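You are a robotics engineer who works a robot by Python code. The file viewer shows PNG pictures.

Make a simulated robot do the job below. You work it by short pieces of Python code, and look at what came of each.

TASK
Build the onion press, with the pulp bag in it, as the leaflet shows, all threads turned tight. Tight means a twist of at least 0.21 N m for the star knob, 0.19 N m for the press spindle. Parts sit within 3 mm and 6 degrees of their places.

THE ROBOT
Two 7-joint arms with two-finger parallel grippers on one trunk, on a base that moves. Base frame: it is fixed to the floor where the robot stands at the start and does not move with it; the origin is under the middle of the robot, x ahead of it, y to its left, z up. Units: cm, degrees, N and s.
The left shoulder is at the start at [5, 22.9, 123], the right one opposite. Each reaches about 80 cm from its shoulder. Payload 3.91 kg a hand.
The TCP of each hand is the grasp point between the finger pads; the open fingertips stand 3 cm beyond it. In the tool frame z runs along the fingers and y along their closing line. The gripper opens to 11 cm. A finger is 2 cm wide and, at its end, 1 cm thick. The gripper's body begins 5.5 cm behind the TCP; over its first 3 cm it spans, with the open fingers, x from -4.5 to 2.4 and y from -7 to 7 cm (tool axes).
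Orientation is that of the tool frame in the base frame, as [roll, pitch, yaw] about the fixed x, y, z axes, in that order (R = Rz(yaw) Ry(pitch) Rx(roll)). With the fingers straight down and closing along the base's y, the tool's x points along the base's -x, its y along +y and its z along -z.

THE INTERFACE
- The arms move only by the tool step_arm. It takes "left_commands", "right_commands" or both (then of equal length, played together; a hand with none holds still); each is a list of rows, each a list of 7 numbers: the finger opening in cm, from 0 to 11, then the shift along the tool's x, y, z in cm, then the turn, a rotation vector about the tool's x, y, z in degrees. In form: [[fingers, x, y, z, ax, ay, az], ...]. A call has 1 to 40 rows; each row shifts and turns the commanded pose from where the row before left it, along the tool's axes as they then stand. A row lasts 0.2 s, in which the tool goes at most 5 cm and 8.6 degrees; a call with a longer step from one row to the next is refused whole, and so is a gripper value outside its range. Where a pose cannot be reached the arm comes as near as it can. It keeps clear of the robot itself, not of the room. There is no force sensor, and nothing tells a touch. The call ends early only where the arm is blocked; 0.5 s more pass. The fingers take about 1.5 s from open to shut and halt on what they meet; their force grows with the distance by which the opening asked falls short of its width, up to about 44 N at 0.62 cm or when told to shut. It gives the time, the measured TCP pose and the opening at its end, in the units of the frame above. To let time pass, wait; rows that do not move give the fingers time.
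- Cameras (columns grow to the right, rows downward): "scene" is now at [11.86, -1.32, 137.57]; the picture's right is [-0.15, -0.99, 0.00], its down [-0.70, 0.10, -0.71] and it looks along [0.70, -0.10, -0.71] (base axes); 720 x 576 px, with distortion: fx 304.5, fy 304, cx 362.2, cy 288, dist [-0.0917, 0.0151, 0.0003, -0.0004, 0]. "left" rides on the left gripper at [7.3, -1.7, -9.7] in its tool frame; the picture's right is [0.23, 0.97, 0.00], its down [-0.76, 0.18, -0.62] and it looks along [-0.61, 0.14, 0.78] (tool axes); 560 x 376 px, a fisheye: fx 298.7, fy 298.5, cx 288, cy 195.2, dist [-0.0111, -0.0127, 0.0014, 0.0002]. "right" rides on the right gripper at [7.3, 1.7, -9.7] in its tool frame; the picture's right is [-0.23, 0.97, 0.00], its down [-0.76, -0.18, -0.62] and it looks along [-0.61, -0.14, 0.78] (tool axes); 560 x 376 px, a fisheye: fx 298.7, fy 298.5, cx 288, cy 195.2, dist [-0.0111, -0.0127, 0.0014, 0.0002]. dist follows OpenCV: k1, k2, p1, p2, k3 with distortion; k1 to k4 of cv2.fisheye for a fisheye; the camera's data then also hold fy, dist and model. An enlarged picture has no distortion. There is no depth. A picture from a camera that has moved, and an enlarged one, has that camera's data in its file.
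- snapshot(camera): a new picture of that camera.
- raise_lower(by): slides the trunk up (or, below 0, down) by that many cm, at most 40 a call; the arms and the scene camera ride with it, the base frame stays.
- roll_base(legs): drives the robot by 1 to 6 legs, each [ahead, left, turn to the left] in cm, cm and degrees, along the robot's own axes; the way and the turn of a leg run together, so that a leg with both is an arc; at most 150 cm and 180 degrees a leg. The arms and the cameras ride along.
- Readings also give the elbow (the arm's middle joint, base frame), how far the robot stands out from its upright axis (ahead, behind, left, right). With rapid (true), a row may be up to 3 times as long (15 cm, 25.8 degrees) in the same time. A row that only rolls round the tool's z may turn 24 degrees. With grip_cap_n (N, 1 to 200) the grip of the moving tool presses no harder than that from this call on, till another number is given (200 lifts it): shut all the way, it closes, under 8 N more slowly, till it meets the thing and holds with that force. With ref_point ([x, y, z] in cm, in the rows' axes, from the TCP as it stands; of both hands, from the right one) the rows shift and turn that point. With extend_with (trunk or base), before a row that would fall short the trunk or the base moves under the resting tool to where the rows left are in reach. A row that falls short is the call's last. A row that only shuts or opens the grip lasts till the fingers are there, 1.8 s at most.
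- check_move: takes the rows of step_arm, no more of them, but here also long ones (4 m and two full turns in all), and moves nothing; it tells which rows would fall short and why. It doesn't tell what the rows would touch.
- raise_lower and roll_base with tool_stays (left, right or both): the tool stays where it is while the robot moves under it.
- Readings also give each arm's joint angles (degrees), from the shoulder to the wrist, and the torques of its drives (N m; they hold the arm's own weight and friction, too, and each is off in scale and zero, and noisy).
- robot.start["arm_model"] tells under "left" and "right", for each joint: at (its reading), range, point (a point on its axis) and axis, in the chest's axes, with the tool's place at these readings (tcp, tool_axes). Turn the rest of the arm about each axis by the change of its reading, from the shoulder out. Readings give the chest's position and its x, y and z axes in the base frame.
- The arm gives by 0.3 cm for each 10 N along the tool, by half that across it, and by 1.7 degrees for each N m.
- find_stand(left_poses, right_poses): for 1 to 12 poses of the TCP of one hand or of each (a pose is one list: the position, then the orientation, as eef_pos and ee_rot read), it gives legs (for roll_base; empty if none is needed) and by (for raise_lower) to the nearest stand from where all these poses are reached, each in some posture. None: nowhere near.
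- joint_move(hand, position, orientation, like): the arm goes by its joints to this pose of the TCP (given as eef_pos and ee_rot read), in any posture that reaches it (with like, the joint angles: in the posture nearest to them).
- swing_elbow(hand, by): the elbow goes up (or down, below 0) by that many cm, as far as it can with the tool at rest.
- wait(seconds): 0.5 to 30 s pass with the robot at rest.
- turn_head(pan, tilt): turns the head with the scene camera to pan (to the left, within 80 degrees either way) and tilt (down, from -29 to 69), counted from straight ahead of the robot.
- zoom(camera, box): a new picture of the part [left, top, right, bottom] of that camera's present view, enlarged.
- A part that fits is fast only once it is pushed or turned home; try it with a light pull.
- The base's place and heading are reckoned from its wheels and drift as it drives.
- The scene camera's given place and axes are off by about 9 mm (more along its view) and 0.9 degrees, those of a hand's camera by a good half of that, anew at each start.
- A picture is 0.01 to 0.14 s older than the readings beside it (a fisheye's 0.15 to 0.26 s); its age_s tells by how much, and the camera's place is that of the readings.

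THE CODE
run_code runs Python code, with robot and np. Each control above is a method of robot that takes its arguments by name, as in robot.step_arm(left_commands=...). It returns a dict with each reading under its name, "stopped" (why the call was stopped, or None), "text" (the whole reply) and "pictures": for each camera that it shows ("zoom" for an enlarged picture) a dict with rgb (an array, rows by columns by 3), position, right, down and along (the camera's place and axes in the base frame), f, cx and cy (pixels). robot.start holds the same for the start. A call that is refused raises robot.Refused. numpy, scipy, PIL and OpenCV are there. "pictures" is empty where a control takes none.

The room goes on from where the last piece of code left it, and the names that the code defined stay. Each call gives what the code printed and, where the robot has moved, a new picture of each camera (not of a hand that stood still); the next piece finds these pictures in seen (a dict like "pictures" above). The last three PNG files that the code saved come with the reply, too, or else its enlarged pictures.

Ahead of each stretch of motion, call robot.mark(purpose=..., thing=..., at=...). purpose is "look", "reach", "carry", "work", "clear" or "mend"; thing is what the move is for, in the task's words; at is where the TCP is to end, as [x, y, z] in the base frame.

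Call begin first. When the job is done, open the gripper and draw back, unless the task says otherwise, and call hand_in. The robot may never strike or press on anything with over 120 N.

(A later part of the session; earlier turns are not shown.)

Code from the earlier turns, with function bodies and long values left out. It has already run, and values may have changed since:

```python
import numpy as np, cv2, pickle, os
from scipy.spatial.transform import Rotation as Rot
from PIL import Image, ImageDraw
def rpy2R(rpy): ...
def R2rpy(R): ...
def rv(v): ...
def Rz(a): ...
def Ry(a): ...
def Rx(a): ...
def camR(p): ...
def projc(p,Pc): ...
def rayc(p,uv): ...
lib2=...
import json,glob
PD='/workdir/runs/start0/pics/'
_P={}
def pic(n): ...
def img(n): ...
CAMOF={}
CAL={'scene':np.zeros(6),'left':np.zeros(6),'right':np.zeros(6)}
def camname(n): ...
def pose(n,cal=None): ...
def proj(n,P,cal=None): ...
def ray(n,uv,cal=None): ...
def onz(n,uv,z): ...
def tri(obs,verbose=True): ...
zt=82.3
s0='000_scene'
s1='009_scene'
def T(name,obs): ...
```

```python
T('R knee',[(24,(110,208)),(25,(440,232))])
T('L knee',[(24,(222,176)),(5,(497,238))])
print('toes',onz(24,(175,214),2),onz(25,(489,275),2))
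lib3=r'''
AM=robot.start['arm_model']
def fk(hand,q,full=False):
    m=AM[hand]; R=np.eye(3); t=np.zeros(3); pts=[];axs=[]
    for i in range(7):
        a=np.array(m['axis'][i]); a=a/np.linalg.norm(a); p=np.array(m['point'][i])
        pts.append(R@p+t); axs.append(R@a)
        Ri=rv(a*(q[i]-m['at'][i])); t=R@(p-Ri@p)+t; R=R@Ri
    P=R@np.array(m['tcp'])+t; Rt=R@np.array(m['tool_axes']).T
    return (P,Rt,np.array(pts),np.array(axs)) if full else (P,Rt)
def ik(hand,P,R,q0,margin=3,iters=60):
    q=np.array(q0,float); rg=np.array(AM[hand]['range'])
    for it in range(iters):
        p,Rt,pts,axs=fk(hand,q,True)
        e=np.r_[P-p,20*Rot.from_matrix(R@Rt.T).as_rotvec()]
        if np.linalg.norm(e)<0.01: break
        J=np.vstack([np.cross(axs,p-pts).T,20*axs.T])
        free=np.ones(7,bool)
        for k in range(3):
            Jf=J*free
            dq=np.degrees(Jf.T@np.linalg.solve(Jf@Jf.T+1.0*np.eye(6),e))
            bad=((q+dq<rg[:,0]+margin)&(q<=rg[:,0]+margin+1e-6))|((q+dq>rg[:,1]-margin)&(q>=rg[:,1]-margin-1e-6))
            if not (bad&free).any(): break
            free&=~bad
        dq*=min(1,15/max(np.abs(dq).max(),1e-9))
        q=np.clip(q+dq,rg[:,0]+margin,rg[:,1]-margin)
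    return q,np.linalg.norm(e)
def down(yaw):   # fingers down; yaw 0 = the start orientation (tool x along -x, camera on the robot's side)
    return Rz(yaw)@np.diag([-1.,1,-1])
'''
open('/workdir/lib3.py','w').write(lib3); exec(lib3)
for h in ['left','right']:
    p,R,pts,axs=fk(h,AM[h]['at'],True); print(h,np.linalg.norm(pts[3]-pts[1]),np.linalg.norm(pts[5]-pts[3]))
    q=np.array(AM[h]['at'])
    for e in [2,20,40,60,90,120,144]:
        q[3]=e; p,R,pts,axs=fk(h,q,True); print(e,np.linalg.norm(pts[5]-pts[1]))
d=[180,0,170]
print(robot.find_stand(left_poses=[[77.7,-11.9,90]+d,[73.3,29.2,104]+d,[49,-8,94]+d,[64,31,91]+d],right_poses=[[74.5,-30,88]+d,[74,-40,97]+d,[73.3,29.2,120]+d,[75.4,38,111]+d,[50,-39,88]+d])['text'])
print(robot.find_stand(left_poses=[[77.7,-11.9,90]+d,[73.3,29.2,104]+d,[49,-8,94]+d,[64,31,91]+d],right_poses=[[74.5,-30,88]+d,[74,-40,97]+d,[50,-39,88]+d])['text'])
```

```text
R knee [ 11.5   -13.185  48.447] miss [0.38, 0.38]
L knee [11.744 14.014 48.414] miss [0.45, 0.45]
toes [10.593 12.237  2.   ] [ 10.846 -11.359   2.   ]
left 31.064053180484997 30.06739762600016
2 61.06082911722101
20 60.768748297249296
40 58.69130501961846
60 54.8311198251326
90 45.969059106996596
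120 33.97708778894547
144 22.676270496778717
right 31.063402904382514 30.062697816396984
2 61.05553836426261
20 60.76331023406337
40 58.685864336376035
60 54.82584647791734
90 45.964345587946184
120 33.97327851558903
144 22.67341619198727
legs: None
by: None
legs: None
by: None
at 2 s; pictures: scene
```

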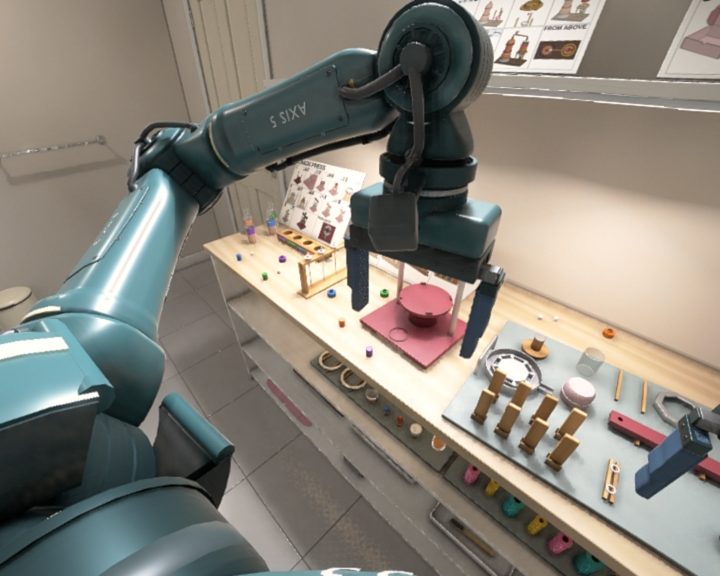

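```python
B=Rz(9.9)  # base -> bench (u,v)
def uv_(P): return np.atleast_2d(P)@B.T
print('panel foot',uv_(onz(s0,(476,472),0)),uv_(onz(24,(68,320),0)),uv_(onz(25,(395,338),0)))
print('wall foot',uv_(onz(25,[(396,160),(398,300)],0)),uv_(onz(24,[(22,80),(57,250)],0)))
print('table corner',uv_(T('c',[(s0,(574,374)),(25,(96,308))])))
print('shelf1 corner',uv_(T('c',[(s0,(508,421)),(25,(292,338)),(24,(35,348))])))
print('shelf2 corner',uv_(T('c',[(s0,(484,456)),(25,(363,339)),(24,(60,330))])))
print('handle',uv_(T('c',[(25,(447,398)),(24,(125,338))])))
r=robot.zoom(camera='right',box=[170,0,420,110])
r=robot.zoom(camera='scene',box=[280,330,620,576])
```

```text
panel foot [[ 43.53  -45.073   0.   ]] [[ 44.024 -39.237   0.   ]] [[ 44.024 -39.648   0.   ]]
wall foot [[  0.221 -41.372   0.   ]
 [ 31.966 -39.155   0.   ]] [[-24.926 -38.692   0.   ]
 [ 16.233 -37.926   0.   ]]
c [ 35.003 -49.424  82.397] miss [0.24, 0.24]
table corner [[ 42.979 -42.67   82.397]]
c [ 36.893 -45.972  53.474] miss [0.14, 0.35, 0.33]
shelf1 corner [[ 44.247 -38.944  53.474]]
c [ 36.617 -46.389  23.481] miss [1.87, 0.5, 1.49]
shelf2 corner [[ 44.048 -39.402  23.481]]
c [ 45.74  -16.993  32.011] miss [0.55, 0.55]
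handle [[47.98  -8.876 32.011]]
at 2 s; pictures: 032_zoom.png, 033_zoom.png
```

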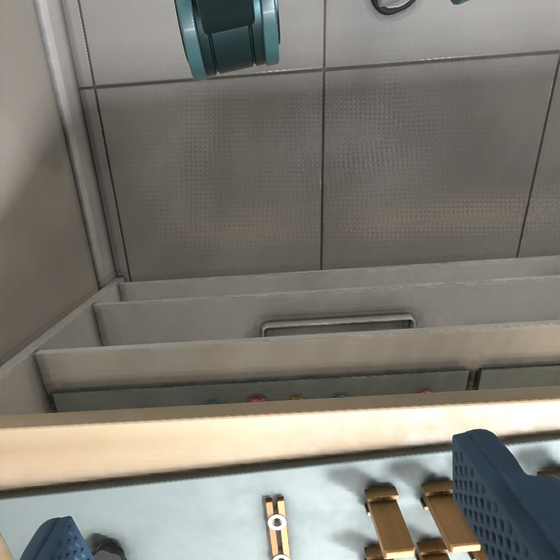

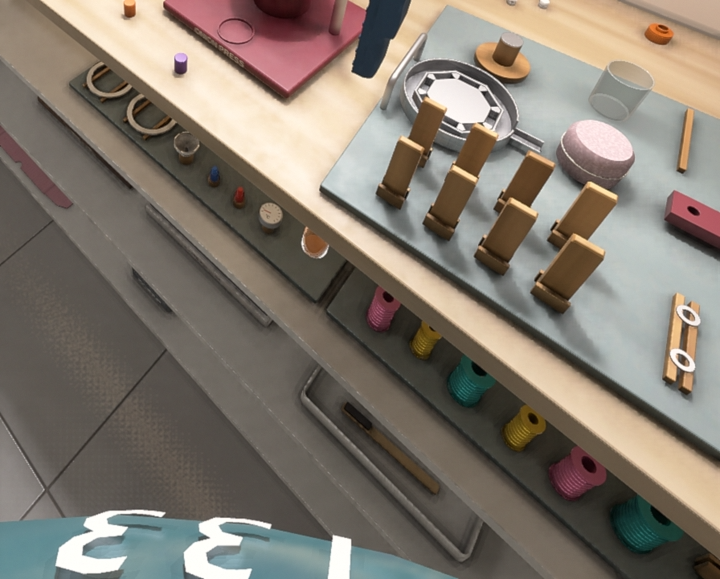

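```python
for b in [[372,270,472,350],[480,335,560,405],[465,365,595,480]]:
    robot.zoom(camera='scene',box=b)
rng=np.random.default_rng(0)
def sols(hand,P,R,chest,n=60):
    rg=np.array(AM[hand]['range']); out=[]
    for i in range(n):
        q,e=ik(hand,np.array(P)-chest,R,rng.uniform(rg[:,0],rg[:,1]))
        if e<0.05:
            el=fk(hand,q,True)[2][3]+chest
            out.append((np.min(np.minimum(q-rg[:,0],rg[:,1]-q)),q,el))
    out.sort(key=lambda a:-a[0]); return out
ch=np.array([21.8,31.4,122.94])
for nm,P,yaw in [('glass',[77.7,-11.9,92],-10),('ring',[64,31.4,92],-14),('press',[73.3,29.2,101],-14),('staveFR',[48.8,-8.3,96],80),('staveFL',[51.3,6,96],80),('postL',[75.4,38,111],-14)]:
    s=sols('right',P,down(yaw),ch); print(nm,len(s))
    for m,q,el in s[:4]: print('   ',round(m),q.round(),el.round())
```

```text
glass 29
    40 [ 79.  48. -95.  54.  92. -75.  16.] [ 49. -13. 119.]
    37 [  86.   47. -110.   54.  101.  -70.   16.] [ 49. -13. 121.]
    27 [ 62.  45. -57.  54.  67. -88.  14.] [ 48. -12. 113.]
    21 [  89.   -2.  116.   54. -105.  -68.  -39.] [ 58.   8. 122.]
ring 20
    35 [  87.   12. -108.   92.  -94.   71.  -85.] [ 57.   4. 121.]
    35 [  88.   12. -110.   92.   88.  -70.   95.] [ 57.   4. 121.]
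    35 [  88.   12. -110.   92.  -92.   70.  -85.] [ 57.   4. 121.]
    34 [  91.   11. -113.   92.   90.  -67.   95.] [ 58.   4. 123.]
press 19
    34 [  98.   11. -107.   74.  102.  -77.   75.] [ 57.   5. 126.]
    32 [ 103.    9. -115.   74.  109.  -72.   74.] [ 57.   5. 129.]
    27 [  86.   13.  -90.   74.  -93.   88. -104.] [ 57.   4. 121.]
    26 [  86.   13.  -89.   74.  -94.   89. -104.] [ 57.   4. 121.]
staveFR 32
    13 [  97.  101. -114.  131. -103.   78.  132.] [ 23. -22. 122.]
    13 [ 115.  103. -129.  131. -104.   82.  131.] [ 22. -22. 120.]
    13 [  61.  100.  -81.  131. -100.   72.  134.] [ 24. -22. 125.]
    13 [  59.  100.  -80.  131. -100.   71.  134.] [ 24. -22. 125.]
staveFL 20
    7 [  50.   71.  -66.  137. -109.   90.  164.] [ 36. -20. 116.]
    7 [ 42.  69. -57. 137.  70. -93. -17.] [ 36. -20. 114.]
    7 [ 40.  69. -55. 137.  70. -93. -17.] [ 36. -20. 114.]
    7 [ 73.  72. -91. 137.  74. -82. -14.] [ 38. -20. 120.]
postL 16
    16 [  97.   -7.  -88.   48.  -85.   96. -110.] [ 57.  14. 127.]
    16 [ 97.  -7. -88.  48.  95. -96.  70.] [ 57.  14. 127.]
    16 [  96.   -7.  -85.   48.  -88.   97. -110.] [ 57.  14. 126.]
    15 [ 94.  -8. -81.  48.  88. -99.  70.] [ 57.  15. 125.]
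at 2 s; pictures: 034_zoom.png, 035_zoom.png, 036_zoom.png
```

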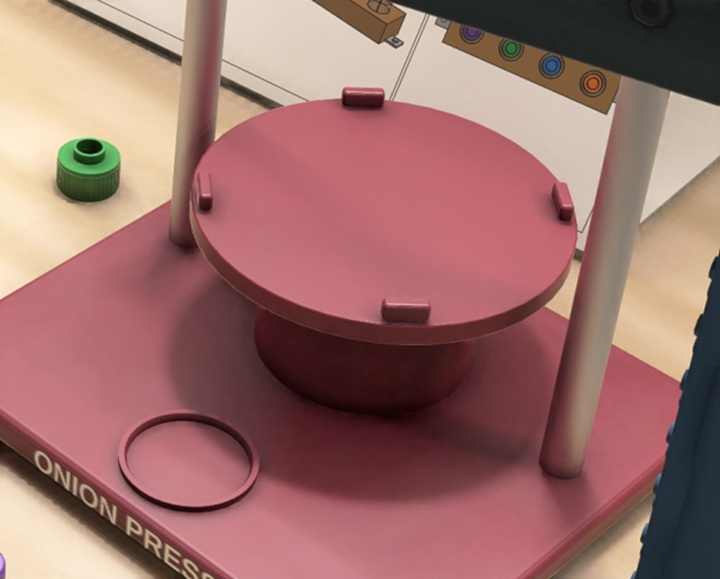

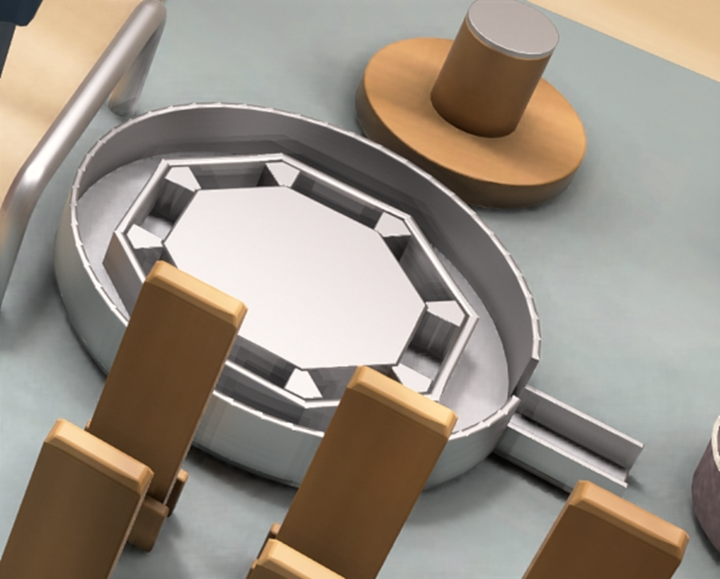

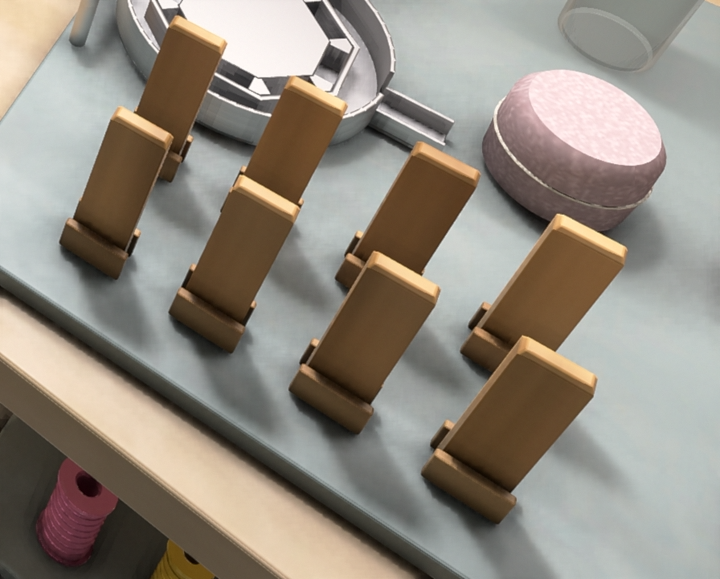

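```python
robot.mark(purpose='reach',thing='glass',at=[53.2,18.9,114.8])
r=robot.roll_base(legs=[[21.2,33.6,0]])
print(r['text'])
r=robot.turn_head(pan=-28,tilt=46)
print(r['text'])
```

```text
time: 8.8
left_eef_pos: [50.73, 44.63, 121.65]
left_ee_rot: [-179.9, 0.0, 180.0]
left_finger_gap: 10.98
left_joint angles: [108.6, 43.8, -73.4, 121.6, -62.0, 106.8, -95.9]
left_joint torques: [10.09, -0.56, 4.09, -2.32, 0.06, -0.05, 0.0]
left_elbow: [46.13, 72.63, 131.12]
right_eef_pos: [50.69, 15.08, 114.8]
right_ee_rot: [-180.0, 0.0, 179.9]
right_finger_gap: 11.01
right_joint angles: [-27.4, 146.7, 44.9, 128.4, -48.5, 63.5, -116.2]
right_joint torques: [7.79, 1.54, 4.24, -3.2, 0.0, -0.12, -0.05]
right_elbow: [37.15, -8.74, 145.75]
trunk travel left (down, up): [-45.0, 5.3]
robot x, y, heading: [18.76, 29.82, -0.4]
stands out: [36.5, 29.5, 49.5, 45.9]
chest position: [18.76, 29.82, 123.03]
chest axes: [[1.0, -0.0023, 0.0], [0.0023, 1.0, 0.0], [0.0, 0.0, 1.0]]
head pan, tilt: [35.1, 34.9]
stopped in leg 1: the robot was blocked (the scanner: something stands in the base's way); the commanded pose is now the measured one
time: 10.6
left_eef_pos: [50.73, 44.63, 121.65]
left_ee_rot: [-179.9, 0.0, 180.0]
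left_finger_gap: 10.98
left_joint angles: [108.6, 43.8, -73.4, 121.6, -62.0, 106.8, -95.9]
left_joint torques: [10.03, -0.58, 4.08, -2.37, 0.08, -0.03, -0.02]
left_elbow: [46.13, 72.63, 131.12]
right_eef_pos: [50.69, 15.08, 114.8]
right_ee_rot: [-180.0, 0.0, 179.9]
right_finger_gap: 11.01
right_joint angles: [-27.4, 146.7, 44.9, 128.4, -48.5, 63.5, -116.2]
right_joint torques: [7.88, 1.36, 4.18, -3.28, 0.01, -0.12, -0.05]
right_elbow: [37.15, -8.74, 145.75]
trunk travel left (down, up): [-45.0, 5.3]
robot x, y, heading: [18.76, 29.82, -0.4]
stands out: [36.5, 29.5, 49.5, 45.9]
chest position: [18.76, 29.82, 123.03]
chest axes: [[1.0, -0.0023, 0.0], [0.0023, 1.0, 0.0], [0.0, 0.0, 1.0]]
head pan, tilt: [-28.0, 45.9]
at 11 s; pictures: scene, right, left
```

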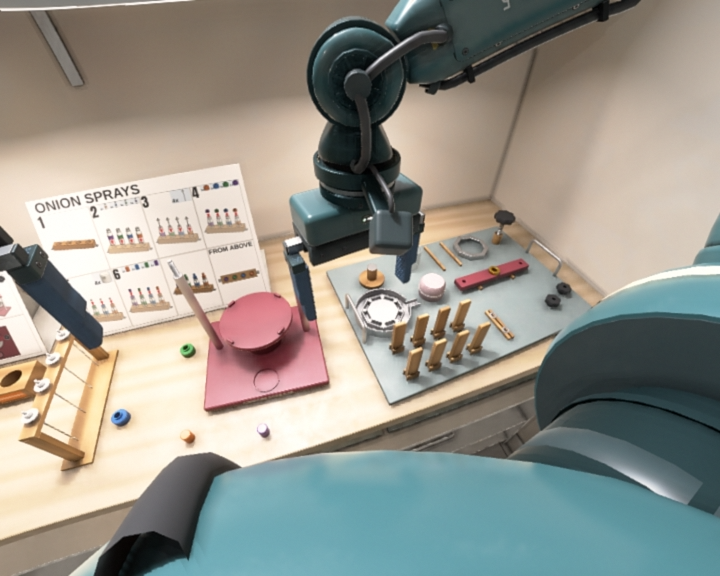

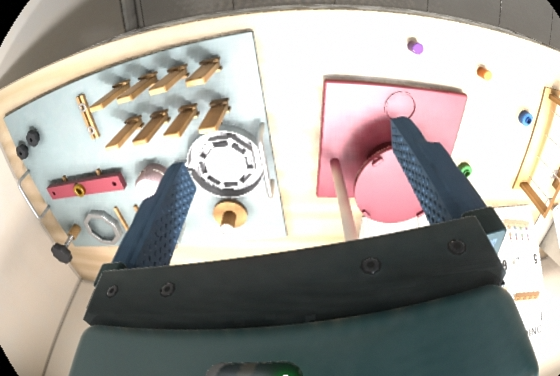

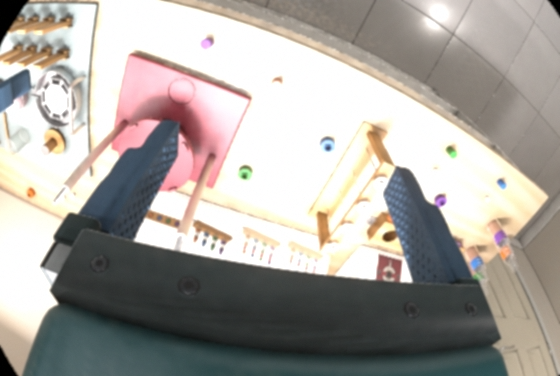

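```python
def Z(cam,box):
    r=robot.zoom(camera=cam,box=[float(b) for b in box])
    n=os.path.basename(sorted(glob.glob(PD+'*_zoom.json'))[-1])[:-5]; CAMOF[n]=cam; print(n,cam,np.round(box)); return n
Z('scene',[160,250,340,420]); Z('right',[305,65,485,245]); Z('left',[45,45,265,265])
```

```text
040_zoom scene [160 250 340 420]
041_zoom right [305  65 485 245]
042_zoom left [ 45  45 265 265]
at 11 s; pictures: 040_zoom.png, 041_zoom.png, 042_zoom.png
```

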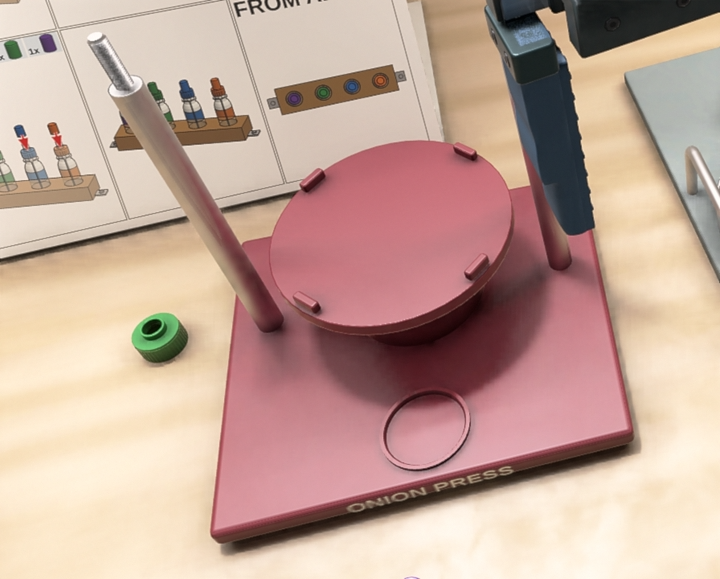

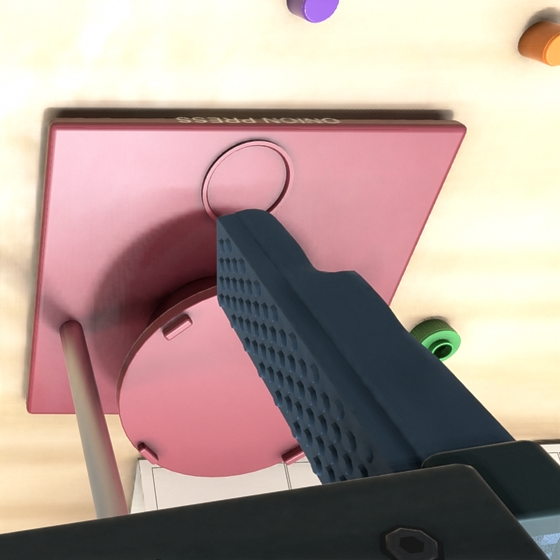

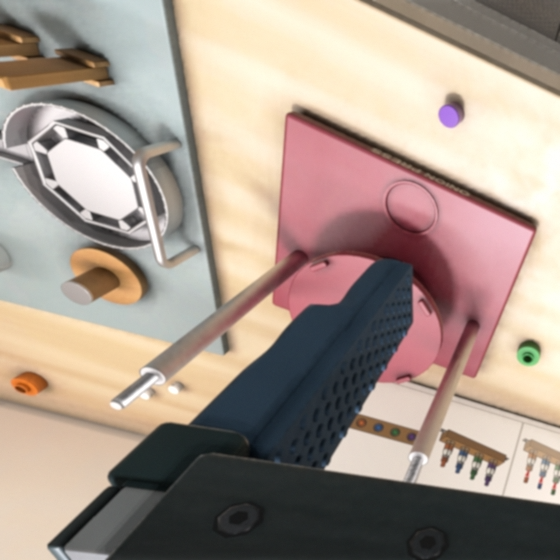

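```python
Z('scene',[345,255,460,345]); Z('right',[175,115,285,235]); Z('right',[70,45,240,165])
```

```text
043_zoom scene [345 255 460 345]
044_zoom right [175 115 285 235]
045_zoom right [ 70  45 240 165]
at 11 s; pictures: 043_zoom.png, 044_zoom.png, 045_zoom.png
```

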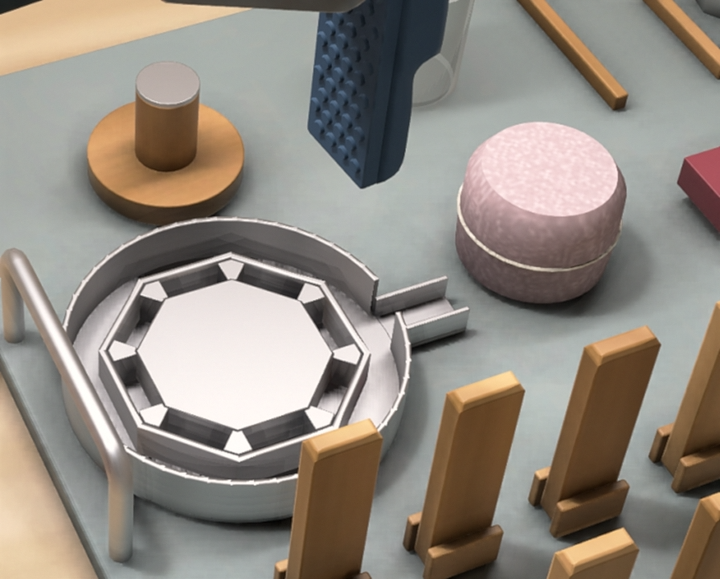

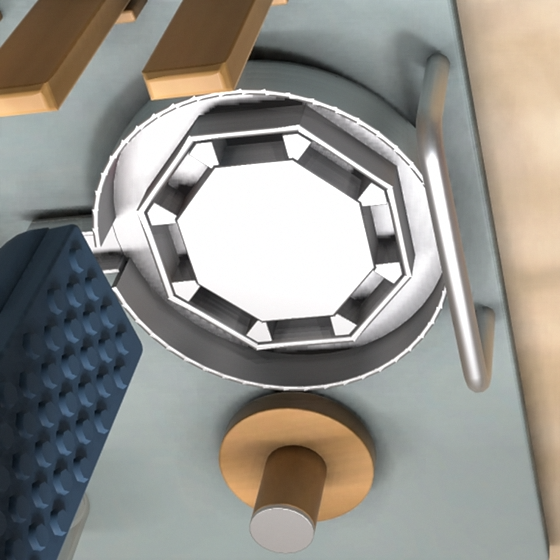

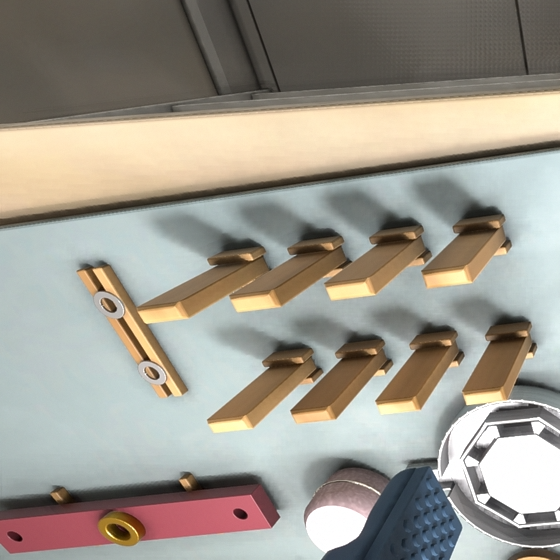

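```python
Z('scene',[380,290,520,390]); Z('scene',[410,200,590,320]); Z('left',[0,5,110,165])
```

```text
046_zoom scene [380 290 520 390]
047_zoom scene [410 200 590 320]
048_zoom left [  0   5 110 165]
at 11 s; pictures: 046_zoom.png, 047_zoom.png, 048_zoom.png
```

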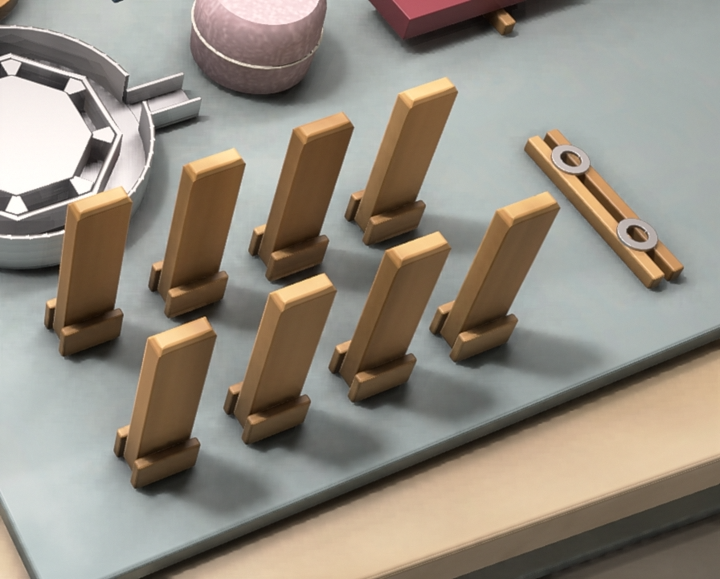

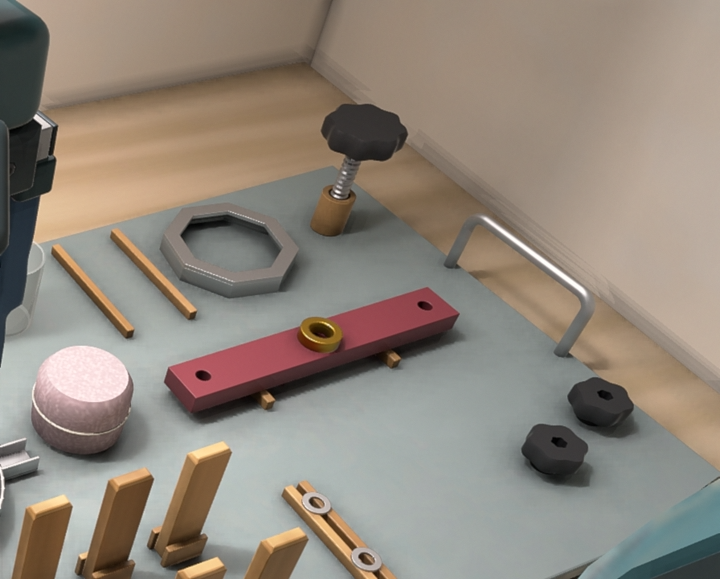

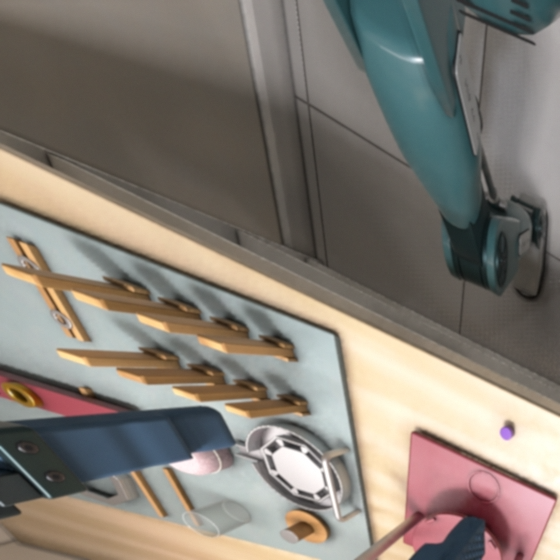

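```python
lib4=r'''
from scipy.ndimage import map_coordinates, gaussian_filter
import copy
TH={}; PRI={}      # parameters, priors (mean, sigma)
MODELS={}          # name -> function(TH) -> dict of features
OBS={}             # key -> observation
STAND_FROM=[(0,0),(37,1)]   # (first picture number, stand id)
def par(n,v,s):
    TH[n]=np.atleast_1d(np.array(v,float)); PRI[n]=(TH[n].copy(),np.broadcast_to(np.array(s,float),TH[n].shape).copy())
def stand_of(n):
    k=int(pic(n)['name'][:3]); return [s for f,s in STAND_FROM if k>=f][-1]
VIEW={}; VIEWS={}
def view(n):
    p=pic(n)
    if p['name'] not in VIEW:
        c=camname(n); key=None
        for k,(cc,q) in VIEWS.items():
            if cc==c and np.linalg.norm(q['position']-p['position'])<0.025 and np.linalg.norm(camR(q)-camR(p))<4e-4: key=k
        if key is None:
            key='v%s_%s'%(p['name'][:3],c); VIEWS[key]=(c,p); par(key,np.zeros(6),[.04]*3+[.07]*3)
        VIEW[p['name']]=key
    return VIEW[p['name']]
_R0={}
def vpose(key,T):
    c,p=VIEWS[key]
    if key not in _R0: _R0[key]=camR(p)
    R=_R0[key]; m=T['m_'+c]; e=T[key]; s=T['stand%d'%stand_of(p['name'])]
    t=p['position']+R@m[:3]+e[:3]; R=rv(e[3:])@R@rv(m[3:])
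    S=Rz(s[2]); c0=np.array([20.,30,0])
    return S@(t-c0)+c0+np.array([s[0],s[1],0]), S@R
def pose(n,cal=None): return vpose(view(n),TH)
def featpts(f,tt,cam):
    k=f[0]
    if k=='pt': return np.atleast_2d(f[1])
    if k=='seg': return f[1]+np.outer(tt,f[2]-f[1])
    if k=='circ':
        a=2*np.pi*tt; return f[1]+f[3]*(np.outer(np.cos(a),f[2][:,0])+np.outer(np.sin(a),f[2][:,1]))
    if k=='sil':   # A,B,radius,side (,radius at B)
        A,Bb,r,side=f[1:5]; r2=f[5] if len(f)>5 else r
        ax=(Bb-A)/np.linalg.norm(Bb-A); w=cam-A; w=w-ax*(w@ax); D=np.linalg.norm(w); w/=D; nn=np.cross(ax,w)
        c=(r+r2)/2/D; o=w*c+side*nn*np.sqrt(1-c*c)
        return A+np.outer(tt,Bb-A)+np.outer(r+(r2-r)*tt,o)
def addpt(n,model,feat,uv,sig=1.5):
    n=pic(n)['name']; view(n)
    OBS[(n,model,feat)]=dict(n=n,model=model,feat=feat,q=np.array([uv],float),t=None,nrm=None,sig=sig)
def freept(name,obs,sig=1.5):
    P=tri(obs,False) if len(obs)>1 else TH['p_'+name]
    if 'p_'+name not in TH:
        par('p_'+name,P,5); MODELS['p_'+name]=(lambda T,k='p_'+name:{'p':('pt',T[k])})
    for n,uv in obs: addpt(n,'p_'+name,'p',uv,sig)
_IM={}
def fimg(n,s=0.7):
    n=pic(n)['name']
    if (n,s) not in _IM:
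        if len(_IM)>40: _IM.clear()
        _IM[(n,s)]=gaussian_filter(img(n).astype(np.float32),(s,s,0))
    return _IM[(n,s)]
def addedge(n,model,feat,rng=(0.1,0.9),num=12,w=3,mode='edge',thr=4,sig=0.7,tag=''):
    n=pic(n)['name']; t,R=pose(n); f=MODELS[model](TH)[feat]
    rngs=rng if isinstance(rng,list) else [rng]
    tt=np.concatenate([np.linspace(a,b,num) for a,b in rngs])
    u=projc(pic(n),(featpts(f,tt,t)-t)@R); u2=projc(pic(n),(featpts(f,tt+1e-3,t)-t)@R)
    d=u2-u; d/=np.linalg.norm(d,axis=1)[:,None]; nr=np.stack([d[:,1],-d[:,0]],1)
    I=fimg(n); H,W=I.shape[:2]; ss=np.arange(-w-1.5,w+1.51,0.25); keep=[];Q=[]
    for i in range(len(tt)):
        if not(3<u[i,0]<W-4 and 3<u[i,1]<H-4): continue
        pr=0
        for a in (-1.5,0,1.5):
            pp=u[i]+a*d[i]+ss[:,None]*nr[i]
            pr=pr+np.stack([map_coordinates(I[...,c],[pp[:,1],pp[:,0]],order=1,mode='nearest') for c in range(3)],1)/3
        g=(pr[8:]-pr[4:-4]+pr[4:-4]-pr[:-8])/2; s2=ss[4:-4]
        if mode=='edge': sc=np.linalg.norm(g,axis=1)/1.7
        elif mode=='+': sc=g.mean(1)
        elif mode=='-': sc=-g.mean(1)
        elif mode=='ridge': sc=(2*pr[6:-6]-pr[12:]-pr[:-12]).mean(1)/2; s2=ss[6:-6]
        elif mode=='dark': sc=-(2*pr[6:-6]-pr[12:]-pr[:-12]).mean(1)/2; s2=ss[6:-6]
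        j=int(np.argmax(sc))
        if j==0 or j==len(sc)-1 or sc[j]<thr: continue
        lo,hi=j,j
        while lo>0 and sc[lo-1]>0.7*sc[j]: lo-=1
        while hi<len(sc)-1 and sc[hi+1]>0.7*sc[j]: hi+=1
        ww=sc[lo:hi+1]-0.7*sc[j]; s=(ww*s2[lo:hi+1]).sum()/ww.sum()
        keep.append(i); Q.append(u[i]+s*nr[i])
    key=(n,model,feat+tag)
    if keep: OBS[key]=dict(n=n,model=model,feat=feat,q=np.array(Q),t=tt[keep],nrm=nr[keep],sig=sig*np.sqrt(max(1,len(keep)/6)),args=dict(rng=rng,num=num,w=w,mode=mode,thr=thr,sig=sig,tag=tag))
    else: OBS.pop(key,None)
    return len(keep)
class Rec(dict):
    def __init__(s,d): super().__init__(d); s.used=set()
    def __getitem__(s,k): s.used.add(k); return dict.__getitem__(s,k)
def ores(o,F,P):
    t,R=P; u=projc(pic(o['n']),(featpts(F[o['feat']],o['t'],t)-t)@R)-o['q']
    return u.ravel() if o['nrm'] is None else (u*o['nrm']).sum(1)
def solve(free=None,sel=None,iters=8,verbose=True,cauchy=2.0):
    obs=[o for k,o in OBS.items() if sel is None or sel(k)]
    md={};vd={}
    for m in {o['model'] for o in obs}:
        r=Rec(TH); MODELS[m](r); md[m]=r.used
    for v in {view(o['n']) for o in obs}:
        r=Rec(TH); vpose(v,r); vd[v]=r.used
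    used=set().union(*md.values(),*vd.values())
    free=[k for k in TH if k in used and (free is None or (free(k) if callable(free) else k in free))]
    idx=[(k,i) for k in free for i in range(len(TH[k])) if PRI[k][1][i]>0]
    dep={k:[j for j,o in enumerate(obs) if k in md[o['model']] or k in vd[view(o['n'])]] for k in free}
    for it in range(iters):
        F={m:MODELS[m](TH) for m in md}; P={v:vpose(v,TH) for v in vd}
        rs=[ores(o,F[o['model']],P[view(o['n'])]) for o in obs]
        off=np.cumsum([0]+[len(r) for r in rs]); r0=np.concatenate(rs)
        sg=np.concatenate([np.full(len(r),o['sig']) for r,o in zip(rs,obs)])
        cs=np.concatenate([np.full(len(r),cauchy*(o['sig'] if o['nrm'] is None else 0.5)) for r,o in zip(rs,obs)])
        J=np.zeros((len(r0),len(idx)))
        for c,(k,i) in enumerate(idx):
            TH[k][i]+=1e-4
            F2={m:(MODELS[m](TH) if k in md[m] else F[m]) for m in md}; P2={v:(vpose(v,TH) if k in vd[v] else P[v]) for v in vd}
            for j in dep[k]:
                o=obs[j]; J[off[j]:off[j+1],c]=(ores(o,F2[o['model']],P2[view(o['n'])])-rs[j])/1e-4
            TH[k][i]-=1e-4
        wt=1/sg**2/(1+(r0/(cs*(1+8*0.3**it*(iters>4))))**2)
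        ps=np.array([PRI[k][1][i] for k,i in idx]); pr=np.array([TH[k][i]-PRI[k][0][i] for k,i in idx])
        A=J.T@(J*wt[:,None])+np.diag(1/ps**2); dx=-np.linalg.solve(A,J.T@(wt*r0)+pr/ps**2)
        for (k,i),d in zip(idx,dx): TH[k][i]+=d
    sd=np.sqrt(np.diag(np.linalg.inv(A))); SD={k:np.zeros(len(TH[k])) for k in free}
    for (k,i),s in zip(idx,sd): SD[k][i]=s
    if verbose:
        print('n',len(r0),'median |res| px',np.median(np.abs(r0)).round(2))
        for k in free:
            if verbose is True and k[0] in 'v' or (verbose is True and k[:2]=='p_'): continue
            if callable(verbose) and not verbose(k): continue
            print(' ',k,TH[k].round(3),'+-',SD[k].round(2))
    return SD
def resid(sel=None,lim=0):
    for k,o in OBS.items():
        if sel is None or sel(k):
            r=ores(o,MODELS[o['model']](TH)[o['feat']],pose(o['n']))
            if np.median(np.abs(r))>=lim: print(k,r.round(1) if o['nrm'] is None else (len(r),np.median(r).round(2),np.std(r).round(2)))
def refresh(sel=None,w=None):
    for k,o in list(OBS.items()):
        if o['nrm'] is not None and (sel is None or sel(k)):
            a=dict(o['args']); 
            if w: a['w']=w
            addedge(o['n'],o['model'],o['feat'],**a)
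_cnt=[0]
def overlay(n,models,box=None,scale=None,pts=True,save=True,extra=None,only=None):
    n=pic(n)['name']; I=img(n); H,W=I.shape[:2]; box=box or (0,0,W,H); box=[int(b) for b in box]
    scale=scale or min(1000/(box[2]-box[0]),1000/(box[3]-box[1]))
    im=Image.fromarray(I).crop(box).resize((int((box[2]-box[0])*scale),int((box[3]-box[1])*scale)),Image.BICUBIC); D=ImageDraw.Draw(im)
    cv=lambda u:(np.atleast_2d(u)+0.5-np.array(box[:2]))*scale-0.5
    t,R=pose(n)
    for m in models:
        for name,f in MODELS[m](TH).items():
            if only and not only(name): continue
            tt=np.linspace(0,1,72 if f[0]=='circ' else 8); Pc=(featpts(f,tt,t)-t)@R
            if (Pc[:,2]<=0.5).any(): continue
            u=cv(projc(pic(n),Pc))
            if f[0]=='pt': x,y=u[0]; D.line([x-4,y,x+4,y],fill=(0,255,0)); D.line([x,y-4,x,y+4],fill=(0,255,0))
            else: D.line([tuple(a) for a in u],fill=(0,255,0))
    if pts:
        for k,o in OBS.items():
            if o['n']==n and o['model'] in models:
                for x,y in cv(o['q']): D.ellipse([x-1.2,y-1.2,x+1.2,y+1.2],fill=(255,0,255) if o['nrm'] is None else (0,60,255))
    if extra is not None:
        for x,y in cv(proj(n,extra)): D.line([x-4,y,x+4,y],fill=(255,255,0)); D.line([x,y-4,x,y+4],fill=(255,255,0))
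    if save: return show(im)
    return im
def show(*ims):
    if len(ims)>1:
        im=Image.new('RGB',(sum(i.size[0] for i in ims),max(i.size[1] for i in ims))); x=0
        for i in ims: im.paste(i,(x,0)); x+=i.size[0]
    else: im=ims[0]
    _cnt[0]+=1; im.save('ov%03d.png'%_cnt[0])
def crop(n,box,scale=4,grid=20,save=True):
    im=Image.fromarray(img(n)).crop(box).resize((int((box[2]-box[0])*scale),int((box[3]-box[1])*scale)),Image.BICUBIC); D=ImageDraw.Draw(im)
    if grid:
        for x in range((box[0]//grid+1)*grid,box[2],grid): X=(x+.5-box[0])*scale; D.line([X,0,X,8],fill=(0,255,0)); D.text((X+2,8),str(x),fill=(0,255,0))
        for y in range((box[1]//grid+1)*grid,box[3],grid): Y=(y+.5-box[1])*scale; D.line([0,Y,8,Y],fill=(0,255,0)); D.text((9,Y-4),str(y),fill=(0,255,0))
    return show(im) if save else im
def frame(p):   # x,y,z,yaw[,tilt x,tilt y]
    R=Rz(p[3])
    if len(p)>4: R=rv([p[4],p[5],0])@R
    return np.array(p[:3]),R
def pol(r,a,z=0): return np.array([r*np.cos(np.radians(a)),r*np.sin(np.radians(a)),z])
'''
open('/workdir/lib4.py','w').write(lib4); exec(lib4)
par('m_scene',np.zeros(6),[.45,.45,.7,.55,.55,.55]); par('m_left',np.zeros(6),[.3,.3,.4,.33,.33,.33]); par('m_right',np.zeros(6),[.3,.3,.4,.33,.33,.33])
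par('stand0',np.zeros(3),[1,1,1]); par('stand1',np.zeros(3),0)
C8=np.cos(np.pi/8)
# pan: origin on the top of the octagon, x along the spout
def pan_feats(o,R,d):
    F={}; W=lambda v:o+R@np.array(v,float)
    for k in range(8):
        F['oc%d'%k]=('pt',W(pol(d[0]/C8,22.5+45*k)))
        F['oe%d'%k]=('seg',W(pol(d[0]/C8,45*k-22.5)),W(pol(d[0]/C8,45*k+22.5)))
        F['om%d'%k]=('seg',W(pol(d[6]/C8,45*k-22.5)),W(pol(d[6]/C8,45*k+22.5)))
        F['ie%d'%k]=('seg',W(pol(d[1]/C8,45*k-22.5,d[7])),W(pol(d[1]/C8,45*k+22.5,d[7])))
    F['rim']=('circ',W([0,0,d[3]]),R,d[2]); F['bot']=('circ',W([0,0,d[4]]),R,d[5])
    return F
par('pan_d',[4.2,3.0,6.0,0.7,-1.3,6.05,4.1,0],[1,1,1,1,1,1,1,.2]); par('pan0',[67.5,3.1,85.3,-100],[3,3,3,20])
MODELS['pan0']=lambda T:pan_feats(*frame(T['pan0']),T['pan_d'])
for n,L in {43:{7:(370,355),0:(327,288),1:(231,254),2:(139,281),3:(101,352),4:(138,428),5:(239,461)},
 44:{7:(138,213),0:(170,298),1:(257,348),2:(355,343),3:(412,277),4:(391,186),5:(299,126),6:(194,137)},
 35:{0:(478,317),1:(410,214),2:(284,155),3:(164,160),4:(115,235),6:(304,406)},
 28:{7:(224,187),0:(216,256),1:(271,321),2:(358,331),3:(425,306),4:(444,243),6:(305,156)}}.items():
    for k,uv in L.items(): addpt(n,'pan0','oc%d'%k,uv,2)
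# press: origin on the base plate's top under the axis, x towards the back
def press_feats(o,R,d):
    F={}; W=lambda v:o+R@np.array(v,float)
    F['ringi']=('circ',W([-d[0],0,d[3]]),R,d[1]); F['ringo']=('circ',W([-d[0],0,d[3]]),R,d[2]); F['ringc']=('pt',W([-d[0],0,d[3]]))
    F['plat']=('circ',W([0,0,d[5]]),R,d[4]); F['platb']=('circ',W([0,0,d[5]-d[6]]),R,d[4])
    for k in range(4): F['tab%d'%k]=('pt',W(pol(d[7],45+90*k,d[5]+d[8])))
    for s,nm in ((1,'L'),(-1,'R')):
        y=s*d[9]
        F['top'+nm]=('pt',W([0,y,d[11]])); F['sh'+nm]=('circ',W([0,y,d[10]]),R,d[12]); F['foot'+nm]=('circ',W([0,y,0]),R,d[12])
        F['topc'+nm]=('circ',W([0,y,d[11]]),R,d[13]); F['shc'+nm]=('pt',W([0,y,d[10]]))
        for sd,q in ((1,'a'),(-1,'b')):
            F['post'+nm+q]=('sil',W([0,y,0]),W([0,y,d[10]]),d[12],sd); F['stud'+nm+q]=('sil',W([0,y,d[10]]),W([0,y,d[11]]),d[13],sd)
        F['cF'+nm]=('pt',W([-d[14],s*d[16],0])); F['cB'+nm]=('pt',W([d[15],s*d[16],0]))
    return F
par('press_d',[9.5,2.0,2.2,.3,6.8,6,.7,6.3,.4,9,21,24,.7,.3,13,8,11.8],[2,1,1,.2,1,2,.5,1,.3,1,3,3,.3,.2,2,2,2]); par('press',[73.3,29.2,84,-14],[3,3,3,10])
MODELS['press']=lambda T:press_feats(*frame(T['press']),T['press_d'])
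for n,L in {40:{'tab0':(312,178),'tab1':(305,299),'tab2':(476,263),'tab3':(464,149),'topL':(96,38),'ringc':(426,429),'cFL':(213,535),'cFR':(631,432),'shcL':(125,87)},
 41:{'tab2':(177,327),'tab3':(147,453),'tab0':(293,457),'ringc':(247,185),'cFL':(464,127),'cFR':(53,127),'cBR':(29,412)},
 42:{'tab2':(319,265),'tab1':(423,308),'topR':(117,405),'shcR':(152,376),'shcL':(418,459),'ringc':(411,207),'cFR':(289,114),'cFL':(534,227)},
 34:{'tab0':(363,93),'tab1':(203,186),'tab2':(407,305),'tab3':(564,195),'ringc':(189,460)},
 18:{'cFR':(408,532),'cFL':(95,308)},
 4:{'topR':(425,235),'cFR':(484,555),'cFL':(233,540),'ringc':(370,519),'cBR':(553,407)},
 22:{'tab2':(200,341),'tab1':(331,382),'ringc':(301,227),'cFR':(163,115),'cFL':(475,247),'cBR':(34,332)},
 27:{'topR':(345,417),'shcR':(293,360),'tab2':(233,127),'tab3':(278,218),'tab1':(377,128)}}.items():
    for k,uv in L.items(): addpt(n,'press',k,uv,2.5)
freept('washN',[(20,(302,447)),(21,(497,55)),(3,(151,414)),(7,(245,237)),(46,(637,234)),(45,(108,304)),(47,(366,558))])
freept('washF',[(20,(310,379)),(21,(505,117)),(7,(250,268)),(46,(570,158)),(45,(152,372)),(47,(316,503))])
freept('holeL',[(20,(318,220)),(7,(264,337)),(21,(524,257)),(45,(240,514)),(47,(203,375))])
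freept('holeR',[(3,(375,214)),(7,(128,348)),(21,(232,185)),(45,(15,539)),(47,(425,306))])
freept('nut',[(3,(242,212)),(7,(195,346)),(21,(376,227)),(45,(119,529)),(47,(320,330))])
freept('foll',[(2,(295,130)),(19,(311,90)),(28,(229,458)),(43,(168,83)),(44,(282,530)),(42,(77,293))])
freept('purple',[(18,(138,446)),(22,(400,132)),(42,(449,116))])
freept('green',[(18,(210,170)),(34,(89,147)),(22,(408,402)),(42,(528,357)),(40,(153,326)),(41,(443,348))],2)
freept('knob1',[(3,(416,366)),(47,(559,441))])
SD=solve(); resid(lim=2.5)
```

```text
n 240 median |res| px 0.57
  m_scene [-0.211  0.166 -0.278  0.215  0.002  0.283] +- [0.17 0.23 0.19 0.14 0.19 0.15]
  m_left [ 0.091 -0.229  0.1    0.112 -0.151  0.063] +- [0.18 0.21 0.24 0.18 0.19 0.18]
  m_right [-0.055  0.172 -0.218  0.036  0.142 -0.138] +- [0.17 0.21 0.25 0.19 0.17 0.17]
  stand0 [-0.403 -0.943 -0.12 ] +- [0.22 0.29 0.12]
  stand1 [0. 0. 0.] +- [0. 0. 0.]
  pan_d [ 4.312  3.     6.     0.7   -1.3    6.05   4.1    0.   ] +- [0.04 1.   1.   1.   1.   1.   1.   0.2 ]
  pan0 [ 64.556   2.258  87.381 -96.875] +- [0.38 0.31 0.47 0.28]
  press_d [ 9.706  2.     2.2    0.384  6.8    6.914  0.7    6.397  0.421  8.869 20.129 23.043  0.7    0.3   12.729  6.974 11.071] +- [0.13 1.   1.   0.12 1.   0.32 0.5  0.07 0.3  0.1  0.22 0.24 0.3  0.2  0.14 0.21 0.11]
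  press [ 70.504  26.98   86.054 -13.271] +- [0.4  0.19 0.48 0.26]
Traceback (most recent call last):
  File "code20", line 239, in <module>
    SD=solve(); resid(lim=2.5)
                ~~~~~^^^^^^^^^
TypeError: tuple indices must be integers or slices, not str
at 11 s; pictures: none, as the robot has not moved
```

```python
lib4=lib4.replace("r=ores(o,MODELS[o['model']](TH)[o['feat']],pose(o['n']))","r=ores(o,MODELS[o['model']](TH),pose(o['n']))"); open('/workdir/lib4.py','w').write(lib4)
def resid(sel=None,lim=0):
    for k,o in OBS.items():
        if sel is None or sel(k):
            r=ores(o,MODELS[o['model']](TH),pose(o['n']))
            if np.median(np.abs(r))>=lim: print(k,r.round(1) if o['nrm'] is None else (len(r),np.median(r).round(2),np.std(r).round(2)))
resid(lim=2)
for k in TH:
    if k[:2]=='p_': print(k,TH[k])
T('glass top',[(2,(453,104)),(19,(576,168)),(48,(234,514))]); T('glass bot',[(2,(451,162)),(19,(527,238)),(48,(197,523))])
show(overlay(40,['press'],save=False,scale=1.3),overlay(41,['press'],save=False,scale=1.3))
show(overlay(43,['pan0'],box=(40,180,500,550),scale=1.8,save=False),overlay(44,['pan0'],box=(70,40,470,410),scale=1.8,save=False))
```

```text
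('043_zoom', 'pan0', 'oc0') [-3.3 -5.6]
('035_zoom', 'pan0', 'oc4') [ 0.6 -4. ]
('028_zoom', 'pan0', 'oc0') [-1.  -4.9]
('028_zoom', 'pan0', 'oc1') [ -0.1 -10.8]
('028_zoom', 'pan0', 'oc3') [ 3.  -1.2]
('028_zoom', 'pan0', 'oc6') [-5.7 -2.3]
('041_zoom', 'press', 'tab3') [1.4 2.8]
('041_zoom', 'press', 'tab0') [ 3.5 -0.8]
('004_zoom', 'press', 'cFR') [-3.8  1.4]
('022_zoom', 'press', 'tab1') [1.3 4.1]
('022_zoom', 'press', 'cFR') [-2.4  8. ]
('027_zoom', 'press', 'tab3') [-126.9   -0.6]
p_washN [ 48.088 -18.112  86.553]
p_washF [ 52.325 -18.597  86.57 ]
p_holeL [ 62.648 -18.862  87.859]
p_holeR [ 60.857 -36.608  87.67 ]
p_nut [ 61.669 -27.682  88.43 ]
p_foll [74.986 -0.95  90.241]
p_purple [52.673 32.421 86.669]
p_green [75.323 41.99  86.573]
p_knob1 [ 48.377 -33.789  87.619]
glass top [ 76.167 -12.425  88.988] miss [1.23, 1.19, 2.42]
glass bot [ 73.261 -12.142  89.1  ] miss [1.37, 1.47, 2.84]
at 11 s; pictures: ov001.png, ov002.png
```

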